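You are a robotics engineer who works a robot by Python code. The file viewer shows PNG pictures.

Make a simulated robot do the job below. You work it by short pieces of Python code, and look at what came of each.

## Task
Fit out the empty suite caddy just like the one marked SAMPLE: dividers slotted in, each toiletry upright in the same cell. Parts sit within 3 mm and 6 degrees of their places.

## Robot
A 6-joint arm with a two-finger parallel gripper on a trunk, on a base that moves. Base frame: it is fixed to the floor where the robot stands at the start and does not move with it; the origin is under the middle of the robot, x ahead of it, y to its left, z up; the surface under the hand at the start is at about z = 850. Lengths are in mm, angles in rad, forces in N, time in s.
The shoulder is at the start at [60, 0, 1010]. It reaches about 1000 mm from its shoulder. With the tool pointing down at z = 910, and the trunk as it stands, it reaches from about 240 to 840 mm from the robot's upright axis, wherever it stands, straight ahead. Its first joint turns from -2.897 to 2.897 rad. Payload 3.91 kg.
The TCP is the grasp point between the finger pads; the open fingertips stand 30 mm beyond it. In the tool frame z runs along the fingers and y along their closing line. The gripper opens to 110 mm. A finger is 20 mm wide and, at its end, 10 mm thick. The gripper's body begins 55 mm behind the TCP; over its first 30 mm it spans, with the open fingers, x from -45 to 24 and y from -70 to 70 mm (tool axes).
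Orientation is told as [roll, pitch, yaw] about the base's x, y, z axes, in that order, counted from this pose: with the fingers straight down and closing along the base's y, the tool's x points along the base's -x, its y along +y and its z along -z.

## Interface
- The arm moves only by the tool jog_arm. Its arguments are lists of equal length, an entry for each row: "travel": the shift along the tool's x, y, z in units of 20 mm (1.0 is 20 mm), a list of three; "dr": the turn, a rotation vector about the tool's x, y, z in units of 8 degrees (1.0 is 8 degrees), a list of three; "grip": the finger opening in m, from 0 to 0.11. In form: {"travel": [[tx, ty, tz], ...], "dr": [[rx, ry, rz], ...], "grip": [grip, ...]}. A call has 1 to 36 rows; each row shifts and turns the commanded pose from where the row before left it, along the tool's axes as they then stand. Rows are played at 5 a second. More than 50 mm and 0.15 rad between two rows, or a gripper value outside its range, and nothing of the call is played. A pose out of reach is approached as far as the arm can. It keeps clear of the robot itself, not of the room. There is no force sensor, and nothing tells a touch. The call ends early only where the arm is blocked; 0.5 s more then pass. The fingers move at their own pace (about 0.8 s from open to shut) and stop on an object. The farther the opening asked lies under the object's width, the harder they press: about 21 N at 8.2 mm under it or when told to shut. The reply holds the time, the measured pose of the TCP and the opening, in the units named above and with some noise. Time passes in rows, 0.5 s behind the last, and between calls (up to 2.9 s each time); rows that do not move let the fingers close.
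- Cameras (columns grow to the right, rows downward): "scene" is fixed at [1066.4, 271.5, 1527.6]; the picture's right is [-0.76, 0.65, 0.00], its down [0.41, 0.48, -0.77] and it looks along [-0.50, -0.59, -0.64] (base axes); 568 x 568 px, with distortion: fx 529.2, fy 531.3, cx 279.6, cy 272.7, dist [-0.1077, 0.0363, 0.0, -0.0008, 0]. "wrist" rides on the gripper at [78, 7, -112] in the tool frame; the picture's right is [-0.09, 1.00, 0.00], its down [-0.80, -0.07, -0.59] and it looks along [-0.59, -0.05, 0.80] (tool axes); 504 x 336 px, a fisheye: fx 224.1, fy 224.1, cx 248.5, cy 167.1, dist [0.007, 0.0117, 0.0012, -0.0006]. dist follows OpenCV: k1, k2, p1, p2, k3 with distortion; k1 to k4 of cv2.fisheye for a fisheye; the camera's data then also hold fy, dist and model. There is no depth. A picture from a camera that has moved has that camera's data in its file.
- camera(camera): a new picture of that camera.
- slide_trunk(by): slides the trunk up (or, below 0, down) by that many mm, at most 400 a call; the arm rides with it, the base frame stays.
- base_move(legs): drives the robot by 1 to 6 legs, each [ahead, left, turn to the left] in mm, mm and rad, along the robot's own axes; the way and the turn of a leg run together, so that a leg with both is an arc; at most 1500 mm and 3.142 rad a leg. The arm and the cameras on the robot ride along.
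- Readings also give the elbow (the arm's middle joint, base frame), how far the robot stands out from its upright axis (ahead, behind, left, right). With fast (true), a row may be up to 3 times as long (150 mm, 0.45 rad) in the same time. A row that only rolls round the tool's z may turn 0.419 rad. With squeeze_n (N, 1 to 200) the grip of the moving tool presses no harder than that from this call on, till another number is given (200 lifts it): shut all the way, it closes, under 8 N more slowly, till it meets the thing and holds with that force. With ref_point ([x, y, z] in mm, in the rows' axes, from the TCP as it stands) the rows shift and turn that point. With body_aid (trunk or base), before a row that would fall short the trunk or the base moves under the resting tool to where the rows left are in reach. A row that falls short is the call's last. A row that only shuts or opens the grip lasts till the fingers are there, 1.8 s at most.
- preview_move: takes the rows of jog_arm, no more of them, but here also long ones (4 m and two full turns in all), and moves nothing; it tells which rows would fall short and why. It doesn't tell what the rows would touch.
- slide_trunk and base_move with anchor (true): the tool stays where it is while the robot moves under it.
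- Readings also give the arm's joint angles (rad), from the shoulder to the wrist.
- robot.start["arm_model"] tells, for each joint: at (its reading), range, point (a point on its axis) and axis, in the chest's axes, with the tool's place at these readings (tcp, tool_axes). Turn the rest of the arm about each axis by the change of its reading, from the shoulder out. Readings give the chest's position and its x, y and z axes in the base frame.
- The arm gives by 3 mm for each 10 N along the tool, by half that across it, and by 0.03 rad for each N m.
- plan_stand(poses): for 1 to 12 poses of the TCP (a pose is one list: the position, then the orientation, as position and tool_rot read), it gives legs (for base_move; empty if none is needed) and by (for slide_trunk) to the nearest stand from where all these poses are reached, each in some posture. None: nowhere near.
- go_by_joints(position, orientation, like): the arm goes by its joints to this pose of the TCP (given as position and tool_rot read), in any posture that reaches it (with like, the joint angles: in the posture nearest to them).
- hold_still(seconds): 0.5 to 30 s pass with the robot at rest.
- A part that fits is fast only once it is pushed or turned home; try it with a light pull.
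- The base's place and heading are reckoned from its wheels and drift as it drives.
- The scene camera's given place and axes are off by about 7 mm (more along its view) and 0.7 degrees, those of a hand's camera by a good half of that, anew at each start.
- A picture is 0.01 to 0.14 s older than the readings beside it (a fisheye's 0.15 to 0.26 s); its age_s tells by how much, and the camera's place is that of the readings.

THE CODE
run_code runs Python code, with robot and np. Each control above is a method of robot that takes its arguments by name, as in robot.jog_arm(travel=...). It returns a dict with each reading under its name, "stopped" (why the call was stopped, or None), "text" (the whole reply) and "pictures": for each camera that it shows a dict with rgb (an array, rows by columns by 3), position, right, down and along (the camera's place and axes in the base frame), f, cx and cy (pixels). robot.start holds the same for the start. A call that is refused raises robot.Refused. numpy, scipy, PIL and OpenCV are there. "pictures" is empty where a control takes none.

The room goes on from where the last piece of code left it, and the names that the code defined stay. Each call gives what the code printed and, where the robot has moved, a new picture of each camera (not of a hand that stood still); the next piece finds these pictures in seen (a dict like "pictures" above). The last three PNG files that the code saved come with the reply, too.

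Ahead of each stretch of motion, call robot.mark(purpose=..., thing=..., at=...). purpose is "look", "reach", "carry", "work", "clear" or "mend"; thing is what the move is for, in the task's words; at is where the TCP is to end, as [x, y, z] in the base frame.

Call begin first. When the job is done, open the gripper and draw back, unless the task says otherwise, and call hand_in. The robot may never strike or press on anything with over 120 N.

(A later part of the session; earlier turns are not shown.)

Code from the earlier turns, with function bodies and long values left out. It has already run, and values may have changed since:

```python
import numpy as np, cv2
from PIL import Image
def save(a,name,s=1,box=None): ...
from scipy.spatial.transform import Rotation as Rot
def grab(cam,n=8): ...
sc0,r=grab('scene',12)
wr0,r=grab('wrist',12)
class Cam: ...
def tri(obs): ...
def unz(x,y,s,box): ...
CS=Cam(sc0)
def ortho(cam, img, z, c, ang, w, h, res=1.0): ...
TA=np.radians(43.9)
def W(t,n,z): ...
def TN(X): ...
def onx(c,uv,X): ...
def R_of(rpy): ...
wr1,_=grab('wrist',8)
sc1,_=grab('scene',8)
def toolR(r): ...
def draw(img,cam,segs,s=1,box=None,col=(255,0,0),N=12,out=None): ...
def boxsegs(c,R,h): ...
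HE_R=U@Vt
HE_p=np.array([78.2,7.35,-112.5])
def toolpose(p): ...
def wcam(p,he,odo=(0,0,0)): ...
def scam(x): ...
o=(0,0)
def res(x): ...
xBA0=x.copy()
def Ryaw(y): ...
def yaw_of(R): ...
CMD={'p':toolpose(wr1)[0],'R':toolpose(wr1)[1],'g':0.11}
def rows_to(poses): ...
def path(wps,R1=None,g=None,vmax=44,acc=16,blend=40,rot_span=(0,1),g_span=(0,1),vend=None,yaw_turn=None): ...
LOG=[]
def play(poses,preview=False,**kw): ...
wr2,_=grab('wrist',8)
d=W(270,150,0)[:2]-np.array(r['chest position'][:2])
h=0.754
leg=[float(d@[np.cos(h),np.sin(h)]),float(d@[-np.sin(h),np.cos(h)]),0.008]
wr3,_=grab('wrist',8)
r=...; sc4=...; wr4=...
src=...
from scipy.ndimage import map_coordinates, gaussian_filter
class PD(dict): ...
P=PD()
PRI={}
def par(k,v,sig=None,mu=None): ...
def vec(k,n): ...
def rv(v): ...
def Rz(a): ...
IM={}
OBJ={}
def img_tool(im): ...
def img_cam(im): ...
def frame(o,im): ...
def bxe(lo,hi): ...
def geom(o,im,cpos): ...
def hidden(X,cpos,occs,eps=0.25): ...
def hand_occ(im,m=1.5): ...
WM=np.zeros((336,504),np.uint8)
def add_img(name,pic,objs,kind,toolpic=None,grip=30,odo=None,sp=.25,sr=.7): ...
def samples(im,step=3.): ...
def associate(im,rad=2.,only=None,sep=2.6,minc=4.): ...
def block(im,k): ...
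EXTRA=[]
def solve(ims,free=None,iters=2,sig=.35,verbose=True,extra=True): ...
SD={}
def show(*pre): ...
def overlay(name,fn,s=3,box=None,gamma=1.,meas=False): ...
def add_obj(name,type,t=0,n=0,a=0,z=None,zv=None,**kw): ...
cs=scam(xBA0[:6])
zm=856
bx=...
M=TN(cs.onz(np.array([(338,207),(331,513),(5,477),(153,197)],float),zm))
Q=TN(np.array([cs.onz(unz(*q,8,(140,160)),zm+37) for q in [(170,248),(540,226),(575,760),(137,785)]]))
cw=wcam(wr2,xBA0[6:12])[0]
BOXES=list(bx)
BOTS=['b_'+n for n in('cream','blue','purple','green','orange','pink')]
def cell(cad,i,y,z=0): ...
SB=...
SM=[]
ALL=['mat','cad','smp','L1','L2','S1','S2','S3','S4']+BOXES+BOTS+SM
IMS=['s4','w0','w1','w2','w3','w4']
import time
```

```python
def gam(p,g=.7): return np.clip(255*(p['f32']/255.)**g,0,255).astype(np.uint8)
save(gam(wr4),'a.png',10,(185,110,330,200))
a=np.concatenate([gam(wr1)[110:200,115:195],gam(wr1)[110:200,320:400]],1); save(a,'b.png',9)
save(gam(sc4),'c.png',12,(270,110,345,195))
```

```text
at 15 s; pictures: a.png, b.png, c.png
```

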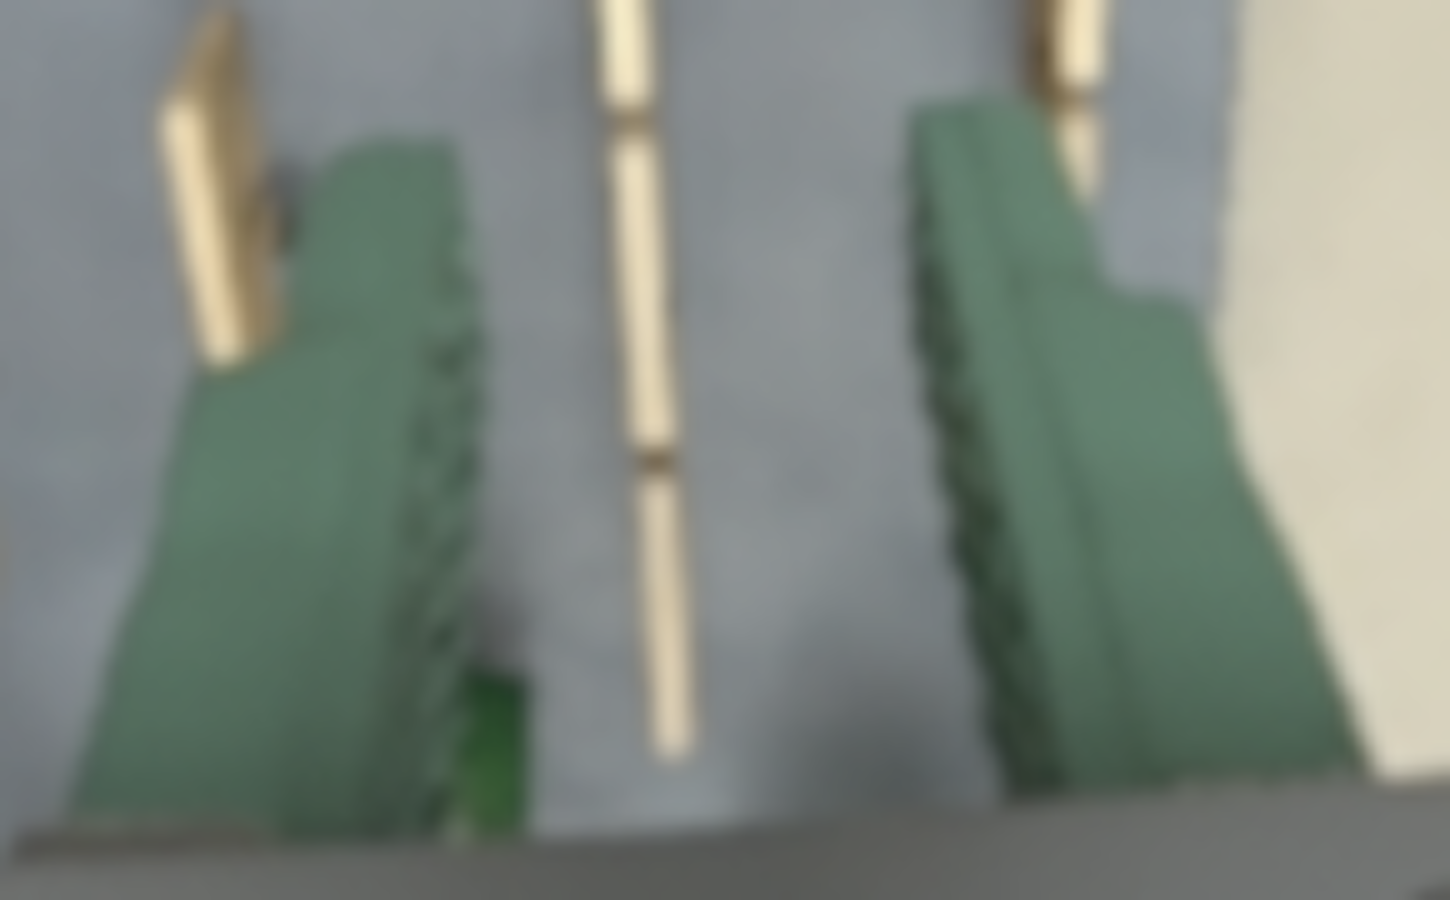

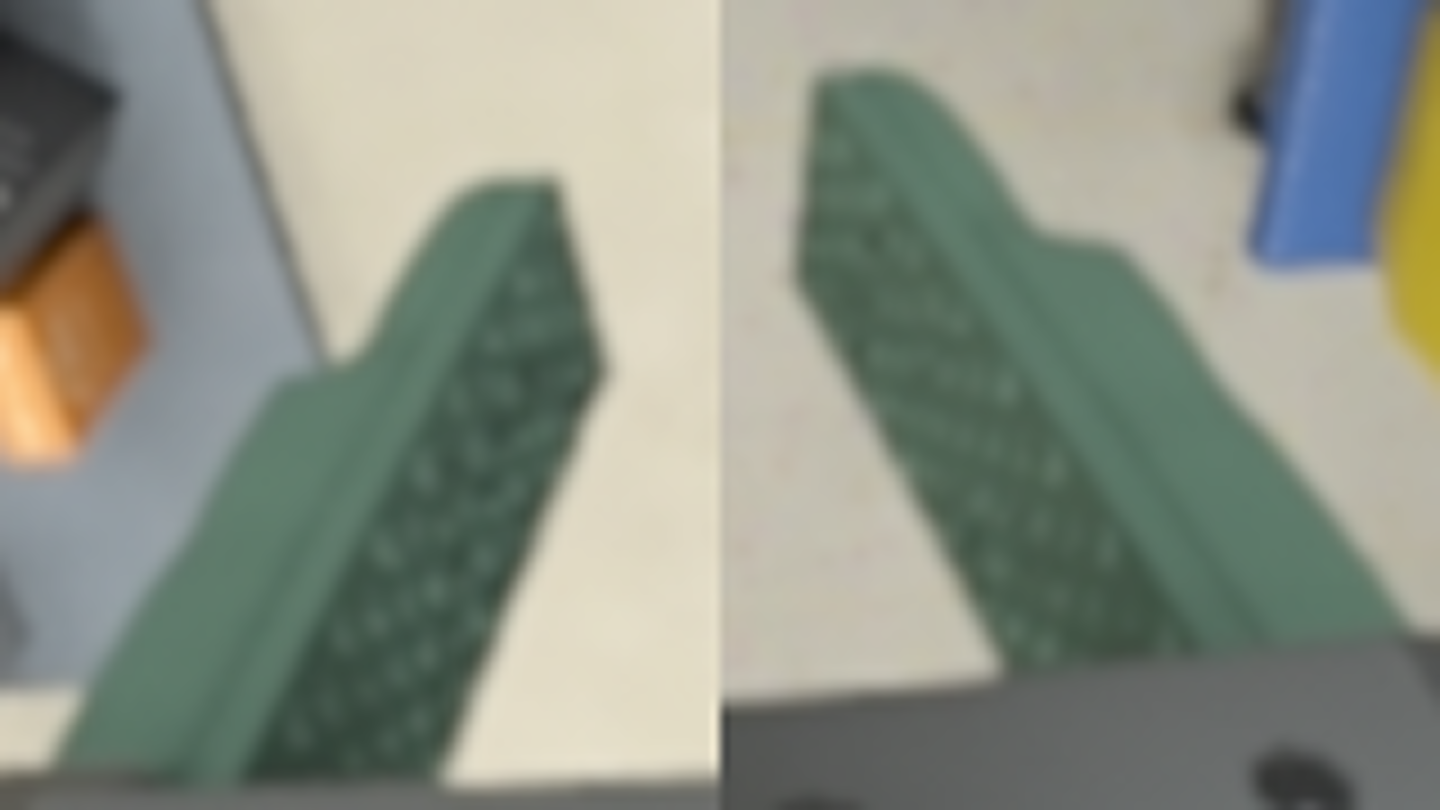

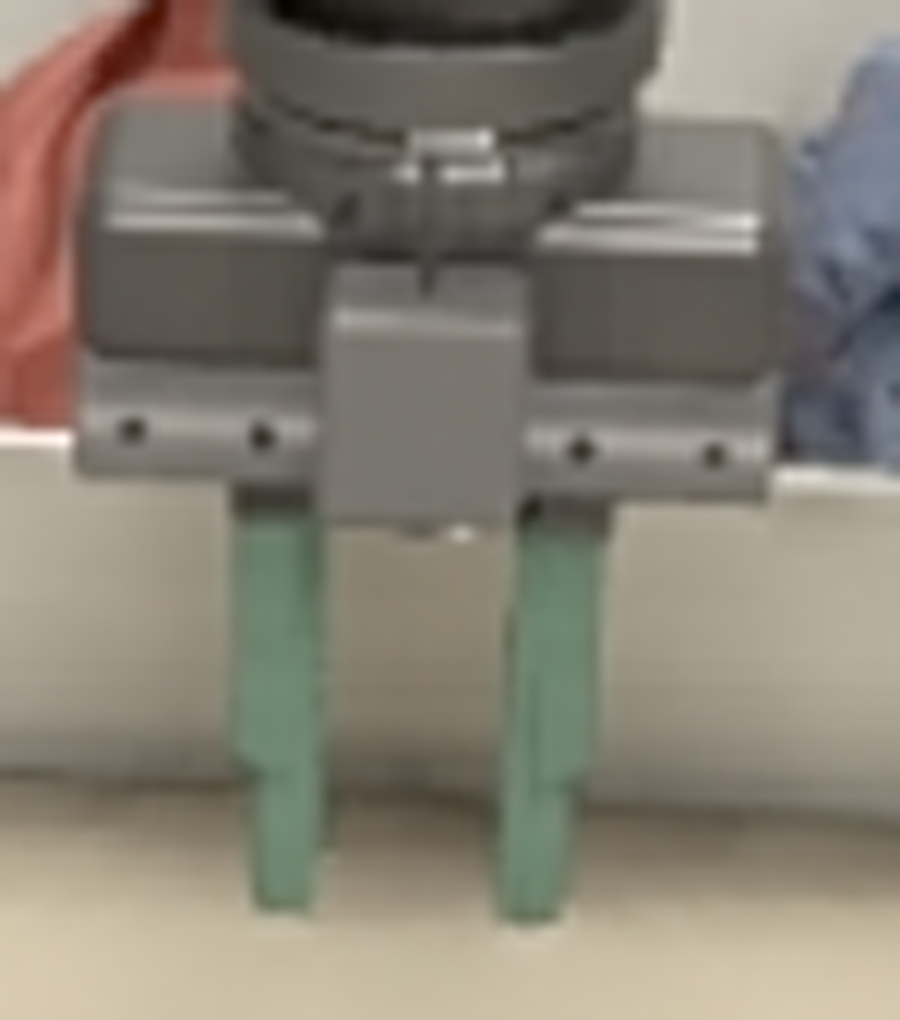

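```python
_geom=geom
def geom(o,im,cpos):
    if o['type']!='fing': return _geom(o,im,cpos)
    tp,R=img_tool(im); g=(im['grip']+P['F.g']+P[im['name']+'.g'])/2; hw,zt,th=P['F.w'],P['F.z'],P['F.t']; E=[];B=[]
    for sg in(-1,1):
        y=sg*g
        E+=[((-hw,y,zt),(hw,y,zt))]
        for x in(-hw,hw):
            E+=[((x,y,zt),(x,y+sg*6.5,zt)),((x,y+sg*th,zt-6),(x,y+sg*th,zt-20))]
            if x<0 or im['kind']=='s': E+=[((x,y,zt),(x,y,zt-50))]
        ys=sorted([y,y+sg*th]); B.append(((-hw,ys[0],-55),(hw,ys[1],zt)))
        ys=sorted([y,y+sg*15]); B.append(((-hw,ys[0],-55),(hw,ys[1],6)))
    return np.array(E,float)@R.T+tp,(tp,R,B,[])
def samples(im,step=3.):
    cam=img_cam(im); G={k:geom(OBJ[k],im,cam.pos) for k in im['objs']}; occ=[g[1] for g in G.values()]; ho=hand_occ(im); out={}
    for k,(E,_) in G.items():
        U=cam.proj(np.stack([E[:,0],E.mean(1),E[:,1]],1)); Ln=np.linalg.norm(np.diff(U,axis=1),axis=2).sum(1); ei=[];la=[]
        for i,L_ in enumerate(Ln):
            if not np.isfinite(L_) or L_>2000: continue
            n=max(1,int((L_-3)/step)); ei+=[i]*n; la+=list((np.arange(n)-(n-1)/2)*step/max(L_,1e-3)+.5)
        if not ei: continue
        ei=np.array(ei);la=np.array(la); X=E[ei,0]+(E[ei,1]-E[ei,0])*la[:,None]
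        u=cam.proj(X); dd=E[ei,1]-E[ei,0]; tg=cam.proj(X+dd/np.linalg.norm(dd,axis=1)[:,None]*.1)-u; tg/=np.linalg.norm(tg,axis=1)[:,None]+1e-12
        H,Wd=im['g'][0].shape; ok=(u[:,0]>3)&(u[:,0]<Wd-4)&(u[:,1]>3)&(u[:,1]<H-4)&((X-cam.pos)@cam.R[:,2]>10)
        if im['kind']=='w': ok[ok]&=WM[u[ok,1].astype(int),u[ok,0].astype(int)]>0
        if 'mask' in im: ok[ok]&=im['mask'][u[ok,1].astype(int),u[ok,0].astype(int)]>0
        ok[ok]&=~hidden(X[ok],cam.pos,occ+[ho if k!='F' else (ho[0],ho[1],ho[2][4:],[])])
        if ok.any(): out[k]=dict(ei=ei[ok],la=la[ok],u=u[ok],tg=tg[ok],ln=Ln[ei[ok]])
    return out
OBJ['F']=dict(name='F',type='fing')
par('F.g',0,.6);par('F.w',10,.2);par('F.z',30,.4);par('F.t',10,.4)
_add_img=add_img
def add_img(name,pic,objs,kind,**kw):
    im=_add_img(name,pic,list(objs)+['F'],kind,**kw); par(name+'.g',0,.3); return im
for i in IMS: IM[i]['objs'].append('F'); par(i+'.g',0,.3)
IM['w2']['grip']=IM['w3']['grip']=IM['w4']['grip']=IM['s4']['grip']=30.3
add_img('s0',sc0,[],'s',toolpic=wr0,grip=109.6,odo='odoA'); add_img('s1',sc1,[],'s',toolpic=wr1,grip=109.6,odo='odoB')
# restart from the point fit
for i in range(3):
    P['sc.p%d'%i]=xBA0[i];P['sc.r%d'%i]=xBA0[3+i]*1e3;P['he.p%d'%i]=xBA0[6+i];P['he.r%d'%i]=xBA0[9+i]*1e3
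    P['odoA%d'%i]=0;P['odoB%d'%i]=0
for k in P:
    if k.split('.')[0] in OBJ or k.split('.')[0] in IM or k in('zm','sc.f','he.f') or k[:2] in('L.','S.','C.','B.'): P[k]=PRI[k][0]
P['C.e']=11;P['C.l']=269;P['C.w']=109;P['B.rc']=11.8;P['B.rb']=14.8
for k in('L.h','S.h','L.z','S.z'): P[k]=35.5
par('C.f',7,2)
for k in SM: OBJ[k]['nofit']= not k.startswith('s_b_')
IMS=['s4','s0','s1','w0','w1','w2','w3','w4']
for rad in(3,2.5,2,2,1.5,1.2):
    for i in IMS: associate(IM[i],rad)
    solve(IMS)
show('sc.','he.','odo','F.','zm','L.','S.','C.','B.','cad','smp','L1','L2','S1','S2','S3','S4','mat')
overlay('w0','a.png',5,(50,0,380,210)); overlay('w4','b.png',4,(0,0,350,230)); overlay('w1','c.png',6,(0,0,200,210))
```

```text
{'s4': (1457, 0.26), 's0': (27, 0.51), 's1': (15, 0.32), 'w0': (415, 0.21), 'w1': (505, 0.38), 'w2': (838, 0.15), 'w3': (843, 0.17), 'w4': (789, 0.14)}
{'s4': (1433, 0.25), 's0': (25, 0.5), 's1': (14, 0.41), 'w0': (420, 0.2), 'w1': (502, 0.35), 'w2': (846, 0.16), 'w3': (856, 0.15), 'w4': (851, 0.14)}
{'s4': (1427, 0.24), 's0': (25, 0.48), 's1': (14, 0.41), 'w0': (414, 0.19), 'w1': (494, 0.36), 'w2': (838, 0.16), 'w3': (849, 0.15), 'w4': (836, 0.14)}
{'s4': (1424, 0.24), 's0': (25, 0.47), 's1': (14, 0.4), 'w0': (415, 0.19), 'w1': (493, 0.35), 'w2': (834, 0.16), 'w3': (846, 0.15), 'w4': (835, 0.14)}
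{'s4': (1412, 0.24), 's0': (25, 0.48), 's1': (14, 0.38), 'w0': (412, 0.18), 'w1': (477, 0.31), 'w2': (832, 0.16), 'w3': (843, 0.15), 'w4': (830, 0.14)}
{'s4': (1405, 0.23), 's0': (24, 0.46), 's1': (14, 0.33), 'w0': (409, 0.18), 'w1': (466, 0.3), 'w2': (821, 0.15), 'w3': (836, 0.15), 'w4': (826, 0.14)}
sc.p0=10.13(1.48) sc.r0=8.49(1.00) sc.p1=-0.71(1.16) sc.r1=15.95(1.32) sc.p2=4.46(1.17) sc.r2=-0.32(0.89) sc.f=-2.90(1.57) sc.cx=-0.14(0.38) sc.cy=0.18(0.39) sc.b=-0.03(0.07)
he.p0=-2.44(0.25) he.r0=-7.18(1.51) he.p1=-5.08(0.18) he.r1=6.28(1.67) he.p2=1.01(0.56) he.r2=-0.58(0.72) he.f=-1.97(1.09) he.cx=0.26(0.33) he.cy=0.28(0.34) he.b=1.09(0.07)
odoA0=1.39(0.67) odoB0=0.35(0.48) odoA1=2.80(0.71) odoB1=2.29(0.49) odoA2=-7.86(1.27) odoB2=-0.46(0.88)
F.g=0.63(0.18) F.w=9.64(0.07) F.z=30.01(0.40) F.t=9.80(0.12)
zm=857.95(0.57)
L.l=252.40(0.59) L.w=3.97(0.06) L.h=37.27(0.81) L.s=49.83(0.11) L.g=5.82(0.14) L.d=15.00(0.00) L.z=35.52(0.48)
S.l=92.71(0.23) S.h=35.59(1.20) S.z=35.38(0.35)
C.l=269.63(0.31) C.w=109.60(0.22) C.h=35.93(0.17) C.e=11.13(0.18) C.s=7.70(0.15) C.f=7.69(0.26)
B.rc=11.90(0.05) B.rb=15.02(0.05) B.h=96.76(0.25) B.hc=13.00(0.00) B.hb=22.00(0.00)
cad.t=331.73(0.56) cad.n=881.79(0.55) cad.a=-10.18(1.73)
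smp.t=12.43(0.43) smp.n=835.72(0.34) smp.a=223.73(1.48)
L1.t=31.71(0.34) L1.n=527.65(0.26) L1.a=-15.74(1.52) L1.rx=-9.38(5.27) L1.ry=0.36(3.57)
L2.t=30.88(0.34) L2.n=582.70(0.22) L2.a=-15.62(1.22) L2.rx=-16.52(1.95) L2.ry=-1.96(2.95)
S1.t=-34.57(0.34) S1.n=636.74(0.24) S1.a=-16.25(2.44) S1.rx=5.54(11.33) S1.ry=0.29(4.74)
S2.t=-35.49(0.36) S2.n=691.72(0.29) S2.a=-15.52(3.22) S2.rx=2.94(14.62) S2.ry=0.49(4.69)
S3.t=95.07(0.44) S3.n=638.04(0.91) S3.a=1.80(23.60) S3.rx=10.92(13.23) S3.ry=-0.26(4.75)
S4.t=94.18(0.43) S4.n=693.75(0.34) S4.a=-18.90(6.47) S4.rx=-11.76(15.44) S4.ry=0.86(4.13)
mat.l=757.99(0.78) mat.w=459.41(0.54) mat.h=4.45(0.46) mat.t=243.58(0.47) mat.n=728.85(0.43) mat.a=-12.52(1.19)
at 15 s; pictures: a.png, b.png, c.png
```

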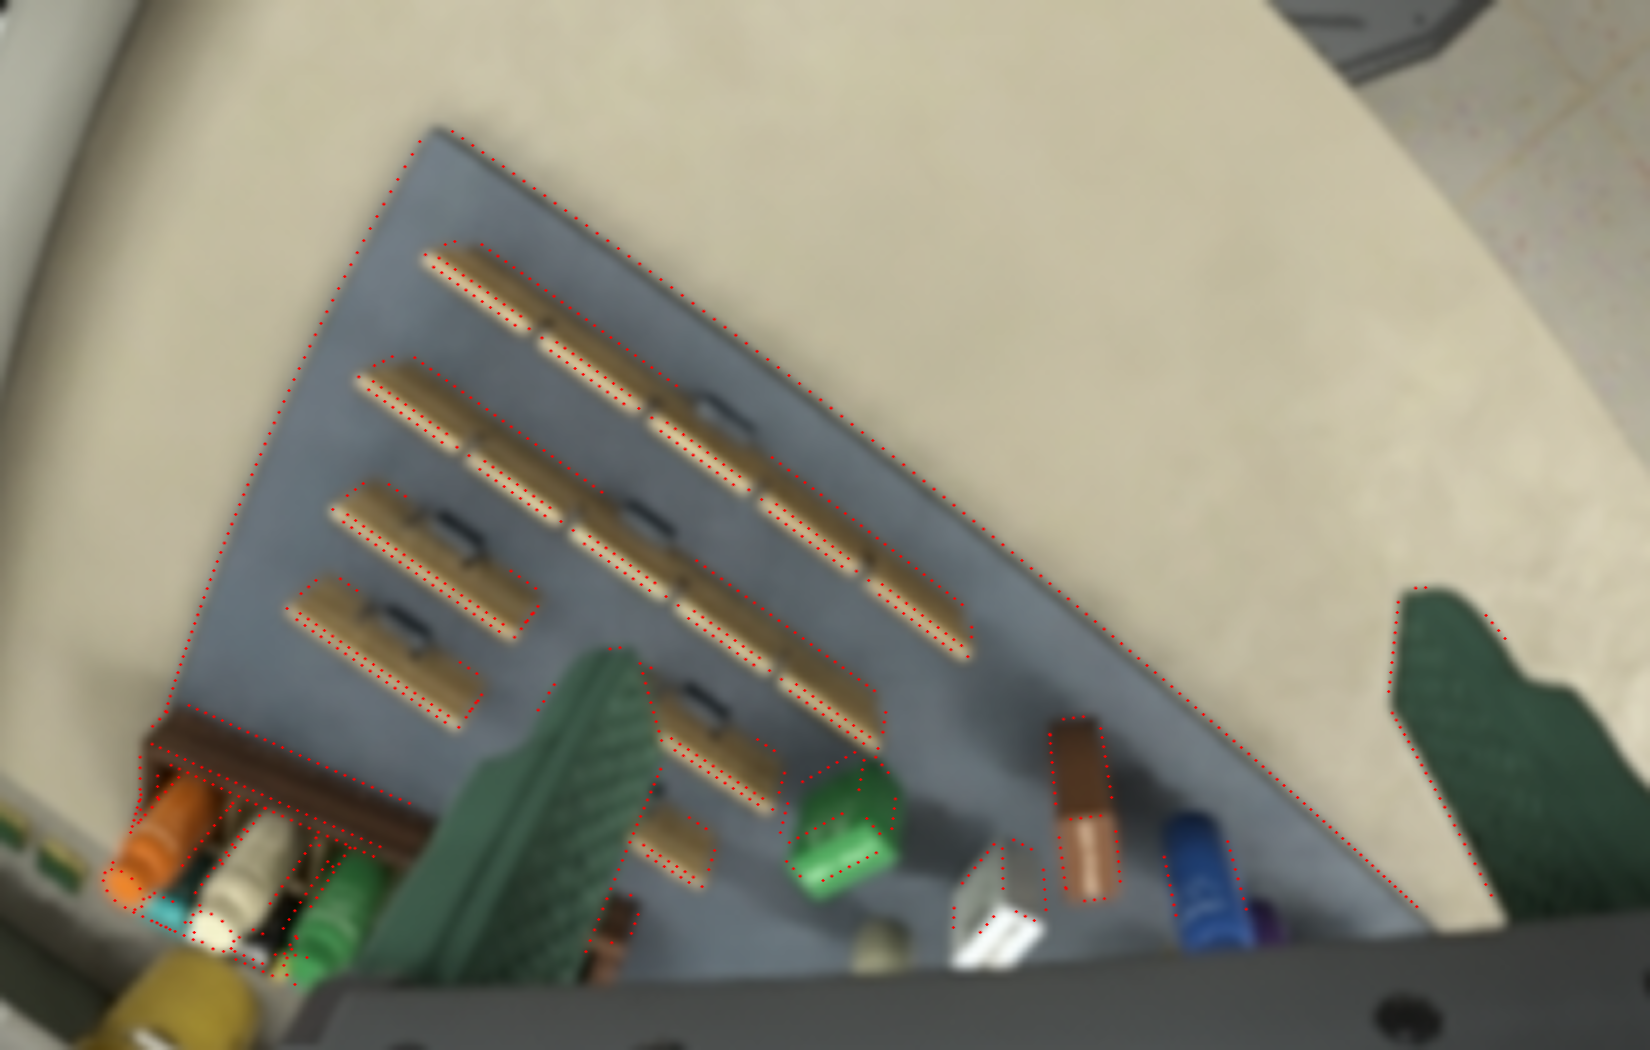

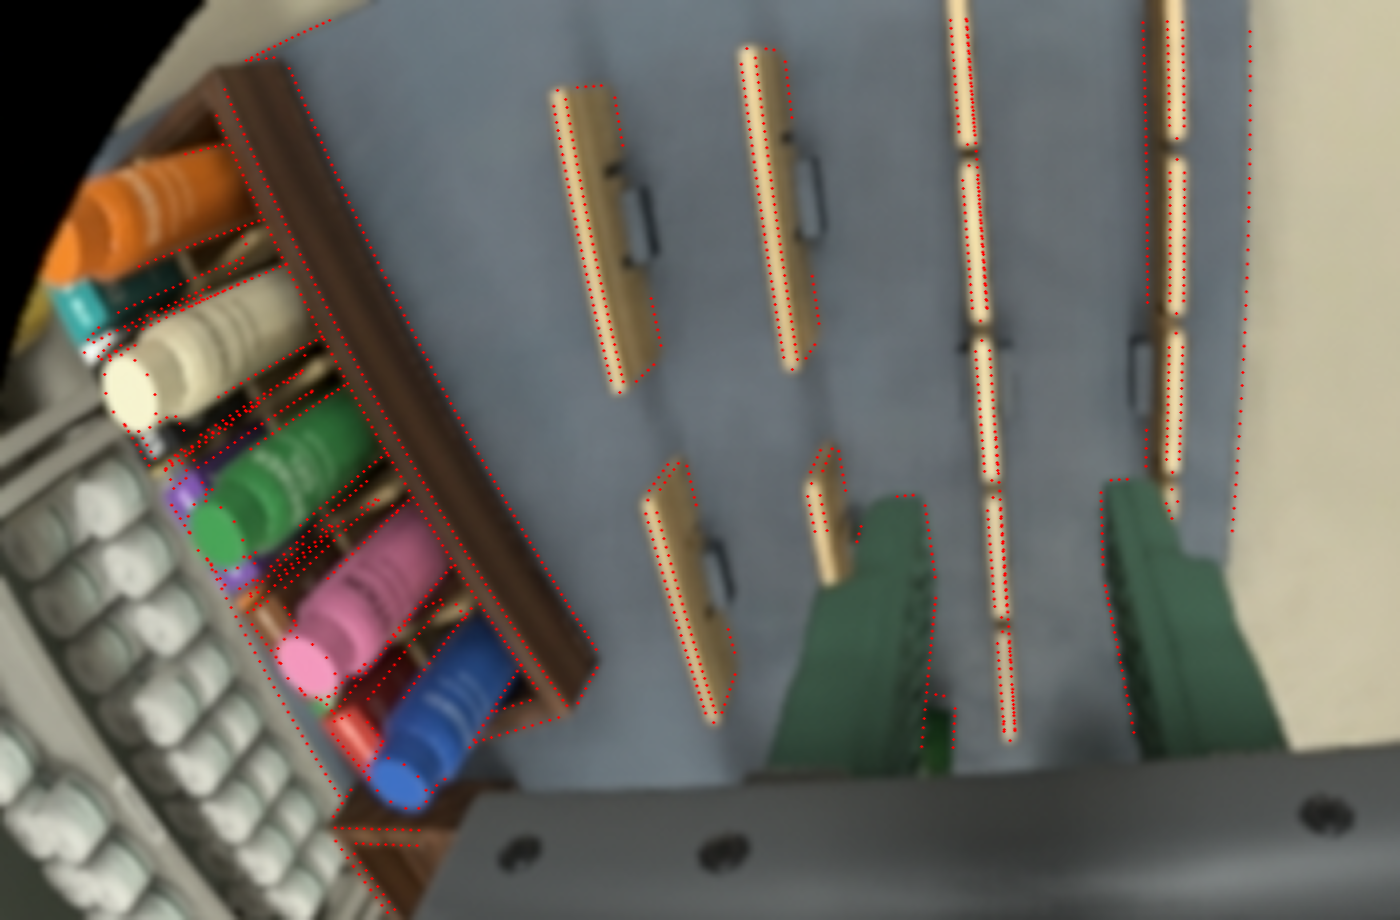

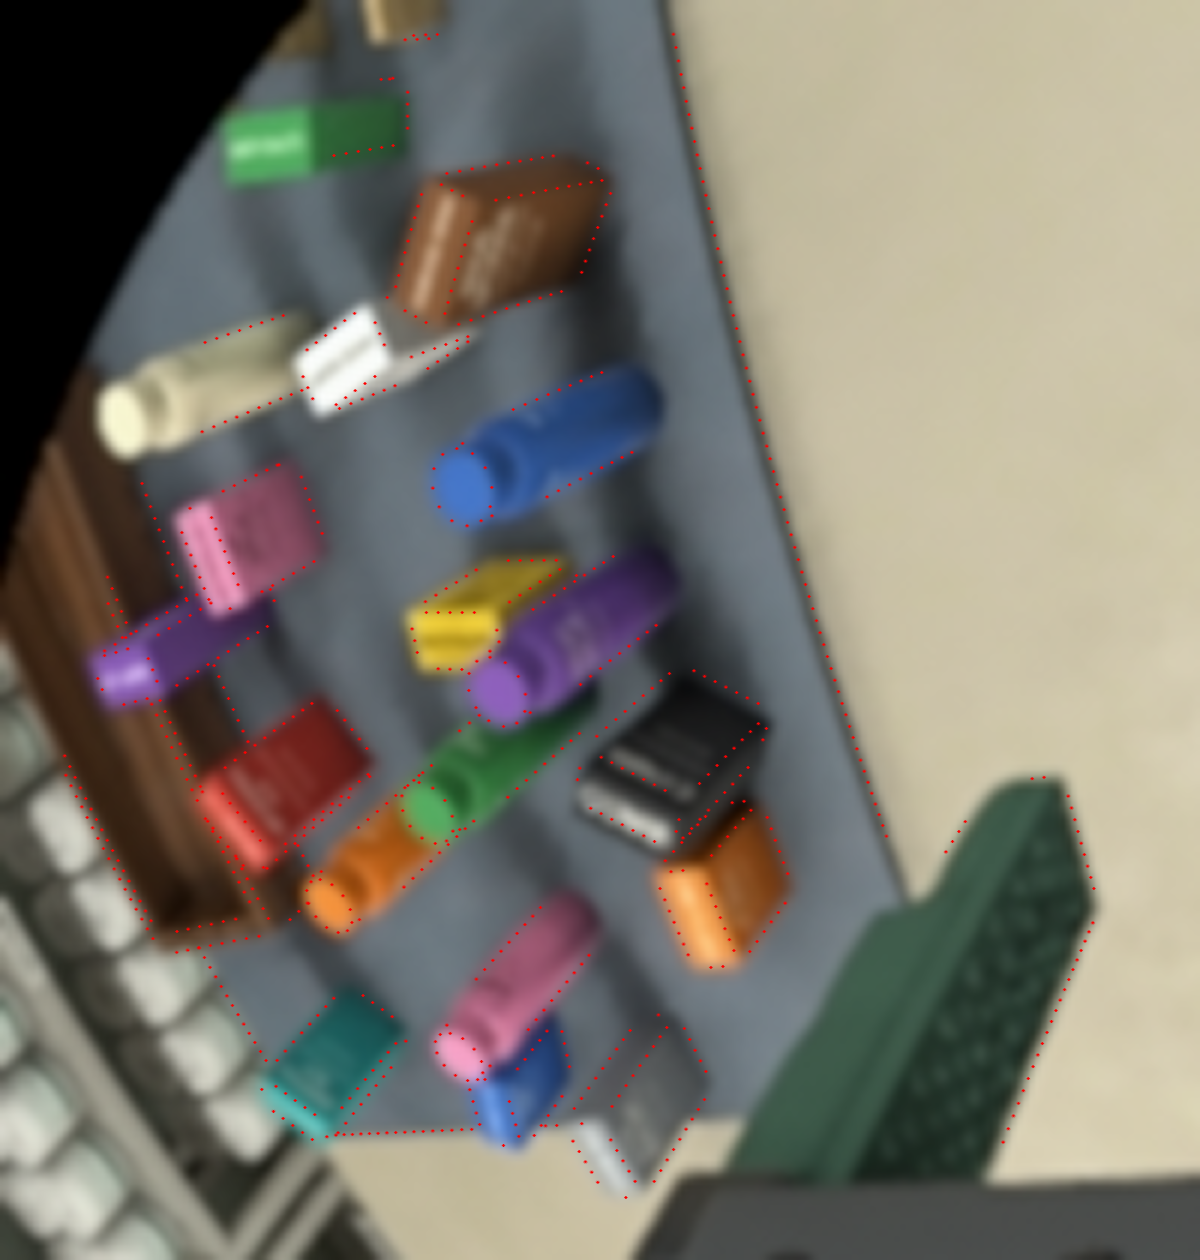

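```python
for k in BOXES: print(k,[round(P[k+'.'+q],1) for q in 'tnalwh'])
def lin(x): return np.where(x/255<=.04045,x/255/12.92,((x/255+.055)/1.055)**2.4)
def unlin(y): y=np.maximum(y,0); return 255*np.where(y<=.0031308,12.92*y,1.055*y**(1/2.4)-.055)
from scipy.ndimage import spline_filter
def prep(im):
    f=im['pic'].get('f32',im['pic']['rgb']).astype(np.float64)
    if im['kind']=='w': f=lin(f)
    im['g']=[spline_filter(gaussian_filter(f[...,c],.5),3,mode='nearest') for c in range(3)]
def associate(im,rad=2.,only=None,sep=2.6,minc=4.):
    Sm=samples(im); im['S']={}
    if not Sm: return
    AU=np.concatenate([s['u'] for s in Sm.values()]); AT=np.concatenate([s['tg'] for s in Sm.values()])
    off=np.arange(-rad-1,rad+1.01,.25)
    for k,s in Sm.items():
        if (only is not None and k not in only) or OBJ[k].get('nofit'): continue
        u,tg=s['u'],s['tg']; nr=np.stack([-tg[:,1],tg[:,0]],1)
        dv=AU[None]-u[:,None]; dn=np.abs((dv*nr[:,None]).sum(2)); dt=np.abs((dv*tg[:,None]).sum(2))
        near=((dn>.35)&(dn<sep)&(dt<2)&(np.abs(tg@AT.T)>.9)).any(1)
        Q=u[:,None,None]+off[None,:,None,None]*nr[:,None,None]+np.array([-1.,0,1])[None,None,:,None]*tg[:,None,None]
        pr=np.stack([map_coordinates(g,[Q[...,1],Q[...,0]],order=3,mode='nearest',prefilter=False).mean(2) for g in im['g']],-1)
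        def mag(pr):
            gr=(pr[:,4:]-pr[:,:-4]); lum=gr@np.array([.3,.59,.11]); return lum,np.sqrt(lum**2+.35*((gr-lum[...,None])**2).mean(2))
        o2=off[2:-2]; _,mg=mag(pr); prg=unlin(pr) if im['kind']=='w' else pr; lum,mgg=mag(prg)
        pk=np.zeros_like(mg,bool); pk[:,1:-1]=(mg[:,1:-1]>=mg[:,:-2])&(mg[:,1:-1]>mg[:,2:])
        sc=np.where(pk,np.minimum(mgg,25)**.7*np.exp(-.5*(o2/(rad*.7))**2),0); j=sc.argmax(1); ii=np.arange(len(u)); j=np.clip(j,1,len(o2)-2)
        a,b,c=mg[ii,j-1],mg[ii,j],mg[ii,j+1]; d=o2[j]+.25*np.clip(.5*(a-c)/(a-2*b+c-1e-12),-1,1); b=mgg[ii,j]
        ok=(sc.max(1)>0)&(b>minc)&~near
        w=np.clip(b/18,0,1)*np.minimum(1,np.sqrt(40/np.maximum(s['ln'],1)))*OBJ[k].get('wt',1)
        l0=(prg[ii,j+2]@np.array([.3,.59,.11])); con=np.clip(lum[ii,j]/np.maximum(l0,20),-.6,.6)
        if ok.any(): im['S'][k]=dict(ei=s['ei'][ok],la=s['la'][ok],m=(u+d[:,None]*nr)[ok],nr=nr[ok],w=w[ok],con=con[ok])
def add_img(name,pic,objs,kind,**kw):
    im=_add_img(name,pic,list(objs)+['F'],kind,**kw); par(name+'.g',0,.3); prep(im); return im
for im in IM.values(): prep(im)
P['he.b']=0
TALL=['purple','red','teal','grey','black','brown']
for d,h in(('tall',72),('low',50)): par(d+'.l',41,3);par(d+'.w',21,3);par(d+'.h',h,3)
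for k in BOXES:
    d='tall' if k in TALL else 'low'; OBJ[k]['dim']=d; OBJ[k]['z']=['zm',d+'.h']
    if 's_'+k in OBJ: OBJ['s_'+k]['dim']=d; OBJ['s_'+k]['z']=['zm',d+'.h','C.f']
P['green.t']+=4
for k in SM: OBJ[k]['wt']=.6
OBJ['mat']['wt']=.6
for rad in(3,2.5,2,1.5,1.2):
    for i in IMS: associate(IM[i],rad)
    solve(IMS)
show('sc.','he.','odo','F.','zm','L.','S.','C.','B.','tall','low','cad','smp','L1','L2','S1','S2','S3','S4','mat')
overlay('s4','a.png',8,(140,160,300,320)); overlay('w0','b.png',5,(50,0,380,210))
```

```text
purple [325.2, 786.8, 1480.9, 41.8, 21.7, 73.4]
pinkb [298.8, 730.9, 8.9, 42.4, 21.5, 51.3]
red [399.5, 761.4, 380.6, 41.0, 21.8, 74.8]
teal [542.9, 842.1, 740.0, 41.8, 21.7, 73.4]
blue [568.9, 727.7, -368.4, 41.0, 22.9, 50.3]
grey [580.1, 649.5, -15.8, 41.6, 21.9, 73.5]
orange [485.8, 560.0, -37.8, 42.0, 21.8, 51.1]
black [426.6, 552.2, 908.7, 41.3, 22.1, 68.8]
yellow [361.4, 615.9, 1333.8, 41.1, 21.6, 51.6]
white [254.9, 623.4, -1432.4, 41.9, 22.6, 51.0]
green [168.9, 630.3, 1270.4, 42.2, 23.9, 46.1]
brown [238.5, 550.6, -721.0, 41.0, 21.8, 73.7]
{'s4': (1414, 0.23), 's0': (26, 0.47), 's1': (14, 0.26), 'w0': (410, 0.22), 'w1': (489, 0.35), 'w2': (834, 0.18), 'w3': (846, 0.18), 'w4': (837, 0.17)}
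{'s4': (1416, 0.23), 's0': (25, 0.45), 's1': (14, 0.29), 'w0': (410, 0.24), 'w1': (490, 0.36), 'w2': (824, 0.18), 'w3': (829, 0.18), 'w4': (820, 0.17)}
{'s4': (1412, 0.22), 's0': (25, 0.44), 's1': (14, 0.29), 'w0': (412, 0.23), 'w1': (489, 0.34), 'w2': (815, 0.18), 'w3': (824, 0.18), 'w4': (816, 0.17)}
{'s4': (1408, 0.22), 's0': (25, 0.44), 's1': (14, 0.26), 'w0': (411, 0.23), 'w1': (481, 0.34), 'w2': (803, 0.17), 'w3': (815, 0.17), 'w4': (810, 0.17)}
{'s4': (1400, 0.22), 's0': (24, 0.42), 's1': (14, 0.25), 'w0': (408, 0.23), 'w1': (469, 0.33), 'w2': (792, 0.17), 'w3': (800, 0.17), 'w4': (804, 0.17)}
sc.p0=8.58(1.49) sc.r0=7.55(1.09) sc.p1=-0.39(1.16) sc.r1=14.09(1.35) sc.p2=5.35(1.30) sc.r2=0.50(0.90) sc.f=-2.59(1.62) sc.cx=-0.25(0.39) sc.cy=0.14(0.39) sc.b=0.07(0.06)
he.p0=-2.58(0.27) he.r0=-6.40(1.58) he.p1=-4.97(0.19) he.r1=5.47(1.71) he.p2=1.02(0.57) he.r2=-0.77(0.73) he.f=-2.27(1.13) he.cx=0.25(0.33) he.cy=0.28(0.34) he.b=-0.04(0.10)
odoA0=1.34(0.69) odoB0=0.38(0.48) odoA1=2.50(0.75) odoB1=2.33(0.49) odoA2=-7.05(1.36) odoB2=-0.59(0.89)
F.g=0.56(0.19) F.w=9.69(0.07) F.z=30.02(0.40) F.t=9.76(0.12)
zm=857.90(0.57)
L.l=252.08(0.60) L.w=3.88(0.06) L.h=37.55(0.85) L.s=49.84(0.10) L.g=6.14(0.14) L.d=15.00(0.00) L.z=35.59(0.49)
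S.l=92.59(0.25) S.h=36.48(1.30) S.z=35.27(0.37)
C.l=269.61(0.31) C.w=109.85(0.22) C.h=36.06(0.18) C.e=11.12(0.18) C.s=7.69(0.16) C.f=7.63(0.30)
B.rc=11.77(0.06) B.rb=14.93(0.06) B.h=96.92(0.24) B.hc=13.00(0.00) B.hb=22.00(0.00)
tall.l=41.52(0.16) tall.w=21.74(0.11) tall.h=73.93(0.24)
low.l=41.69(0.18) low.w=21.81(0.14) low.h=51.36(0.21)
cad.t=331.20(0.58) cad.n=882.27(0.57) cad.a=-10.29(1.77)
smp.t=12.27(0.44) smp.n=835.98(0.36) smp.a=224.66(1.52)
L1.t=31.60(0.35) L1.n=527.72(0.27) L1.a=-15.50(1.53) L1.rx=-7.00(5.48) L1.ry=1.99(3.59)
L2.t=30.77(0.35) L2.n=582.79(0.24) L2.a=-15.97(1.23) L2.rx=-17.23(1.95) L2.ry=-0.73(2.96)
S1.t=-34.79(0.35) S1.n=636.87(0.26) S1.a=-16.31(2.48) S1.rx=5.67(11.93) S1.ry=-0.03(4.76)
S2.t=-35.67(0.37) S2.n=691.90(0.31) S2.a=-15.49(3.24) S2.rx=-3.09(14.90) S2.ry=0.09(4.71)
S3.t=95.01(0.45) S3.n=637.99(0.97) S3.a=7.71(25.38) S3.rx=12.74(13.55) S3.ry=-0.10(4.76)
S4.t=93.84(0.45) S4.n=694.86(0.35) S4.a=-51.23(5.59) S4.rx=-7.90(16.09) S4.ry=3.75(4.19)
mat.l=757.99(0.90) mat.w=459.96(0.66) mat.h=3.86(0.61) mat.t=243.32(0.54) mat.n=729.29(0.47) mat.a=-12.28(1.33)
at 15 s; pictures: a.png, b.png
```

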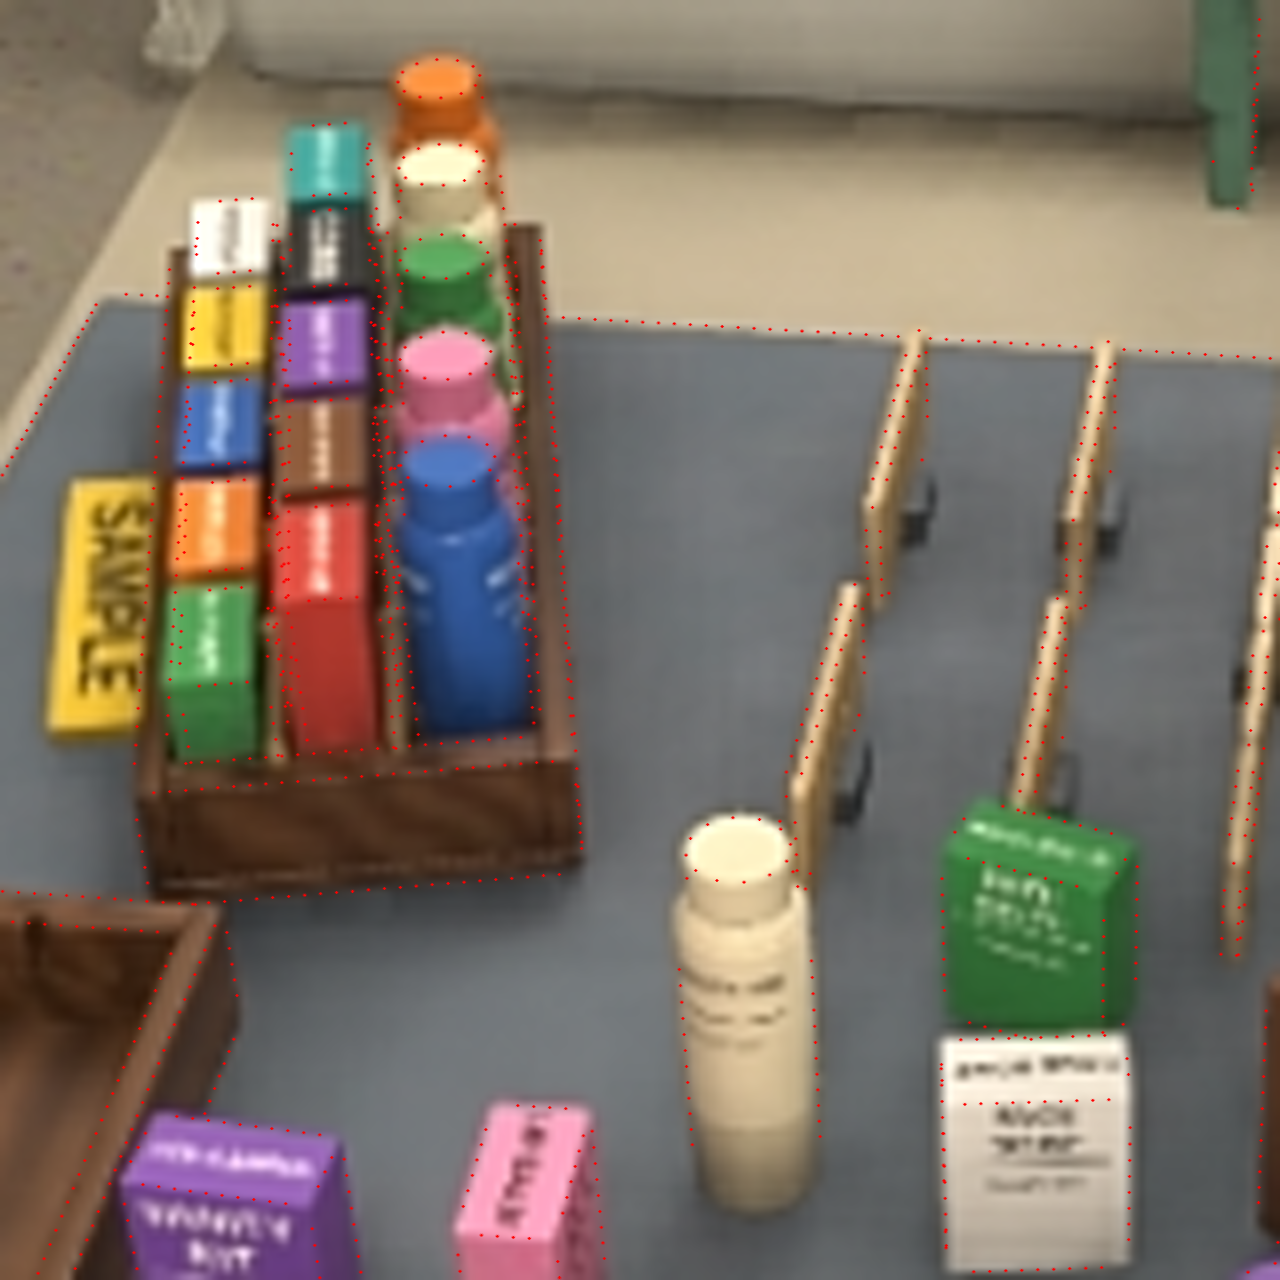

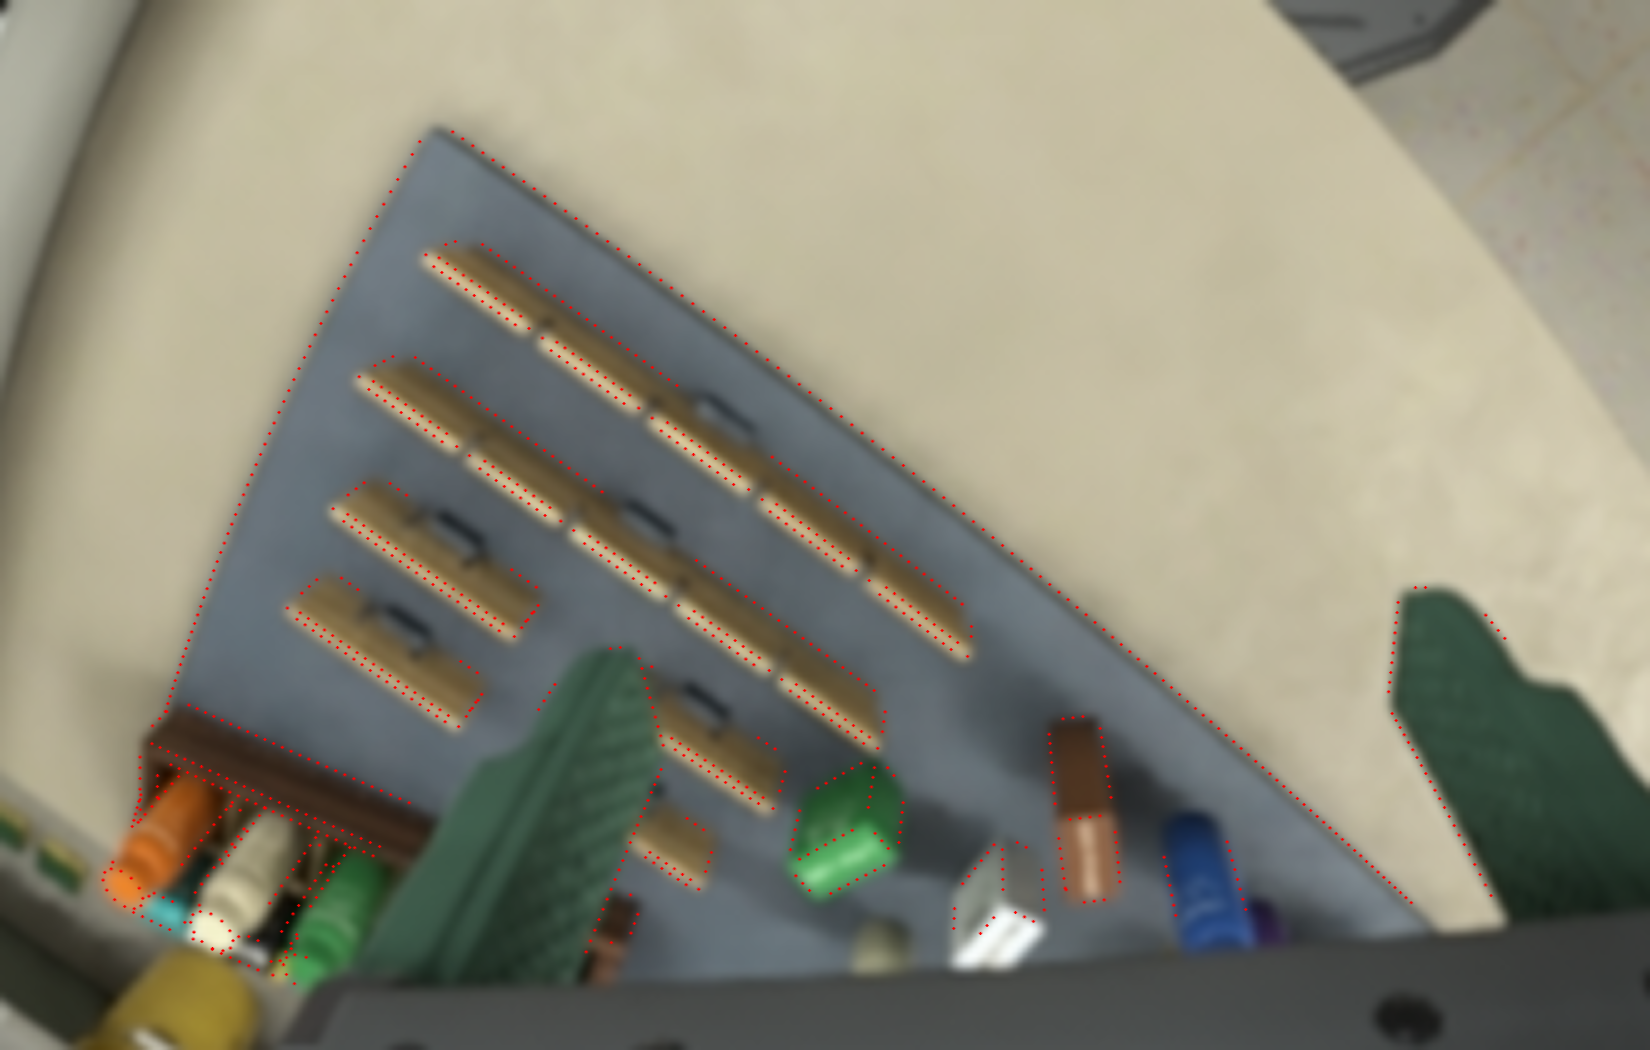

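```python
STATE=[k for k in ALL]
NPIC=[5]
def snap(n=6,scene=True,objs=None,grip=None):
    i=NPIC[0]; NPIC[0]+=1
    w,_=grab('wrist',n); g=grip if grip is not None else LOG[-1][1]['gripper_width']
    add_img('w%d'%i,w,objs or STATE,'w',grip=g)
    if scene:
        s_,_=grab('scene',n); add_img('s%d'%i,s_,objs or STATE,'s',toolpic=w,grip=g)
    tp,R=toolpose(w); print('pic',i,'tool',TN(tp),'yaw',round((yaw_of(R)-TA)*1e3,1),'err',TN(tp-CMD['p']),TN(Rot.from_matrix(R@CMD['R'].T).as_rotvec()*1e3))
    return i
CMD['p'],CMD['R']=toolpose(wr4); print(TN(CMD['p']),yaw_of(CMD['R'])-TA)
c,R=frame(OBJ['L2'],None); print(TN(c))
ps=path([c+[0,0,42]],Ryaw(TA+P['L2.a']*1e-3),g=0.022,acc=12)
robot.mark(purpose="reach",thing="first long divider",at=list(c+[0,0,13]))
r=play(ps); i=snap()
for rad in(2.5,1.5):
    associate(IM['w%d'%i],rad); solve(IMS+['w%d'%i])
IMS.append('w%d'%i)
show('he.','zm','L.','L1','L2','w%d'%i)
overlay('w%d'%i,'a.png',4,(50,0,400,210)); save(gam(IM['w%d'%i]['pic']),'b.png',4,(50,0,400,210))
```

```text
[  15.47  575.99 1029.65] 0.006264502501008629
[ 30.77 582.79 893.5 ]
t 17.0 rows 6 tnz [ 30.26 584.94 934.7 ] err [-0.51  2.15 -0.8 ] rot err mrad [-3.07  3.95 -1.23] grip 22.3 trunk [-533.0, 7.0] q [2.047, 0.892, 0.0, 1.447, 0.002, 0.801, -2.035]
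pic 5 tool [ 32.54 583.15 935.76] yaw -17.5 err [1.78 0.37 0.26] [-3.71  0.38 -1.52]
{'s4': (1400, 0.22), 's0': (24, 0.43), 's1': (14, 0.3), 'w0': (408, 0.23), 'w1': (469, 0.33), 'w2': (792, 0.16), 'w3': (800, 0.17), 'w4': (804, 0.16), 'w5': (831, 0.15)}
{'s4': (1400, 0.22), 's0': (24, 0.43), 's1': (14, 0.3), 'w0': (408, 0.23), 'w1': (469, 0.33), 'w2': (792, 0.16), 'w3': (800, 0.17), 'w4': (804, 0.17), 'w5': (824, 0.14)}
he.p0=-2.47(0.25) he.r0=-6.96(1.52) he.p1=-4.97(0.16) he.r1=5.86(1.63) he.p2=0.94(0.55) he.r2=-0.76(0.71) he.f=-1.94(1.02) he.cx=0.31(0.33) he.cy=0.30(0.33) he.b=0.02(0.09)
zm=858.04(0.56)
L.l=252.17(0.59) L.w=3.83(0.05) L.h=37.17(0.72) L.s=49.95(0.10) L.g=6.29(0.12) L.d=15.00(0.00) L.z=35.20(0.41)
L1.t=32.27(0.28) L1.n=527.77(0.21) L1.a=-16.43(1.38) L1.rx=-5.87(5.16) L1.ry=2.17(3.12)
L2.t=31.37(0.28) L2.n=582.85(0.18) L2.a=-16.45(1.08) L2.rx=-17.14(1.89) L2.ry=-1.23(2.78)
w5.p0=-0.26(0.18) w5.r0=0.43(0.61) w5.p1=-0.22(0.18) w5.r1=0.82(0.57) w5.p2=-0.01(0.17) w5.r2=0.46(0.54) w5.g=-0.14(0.15)
at 17 s; pictures: scene, wrist, a.png, b.png
```

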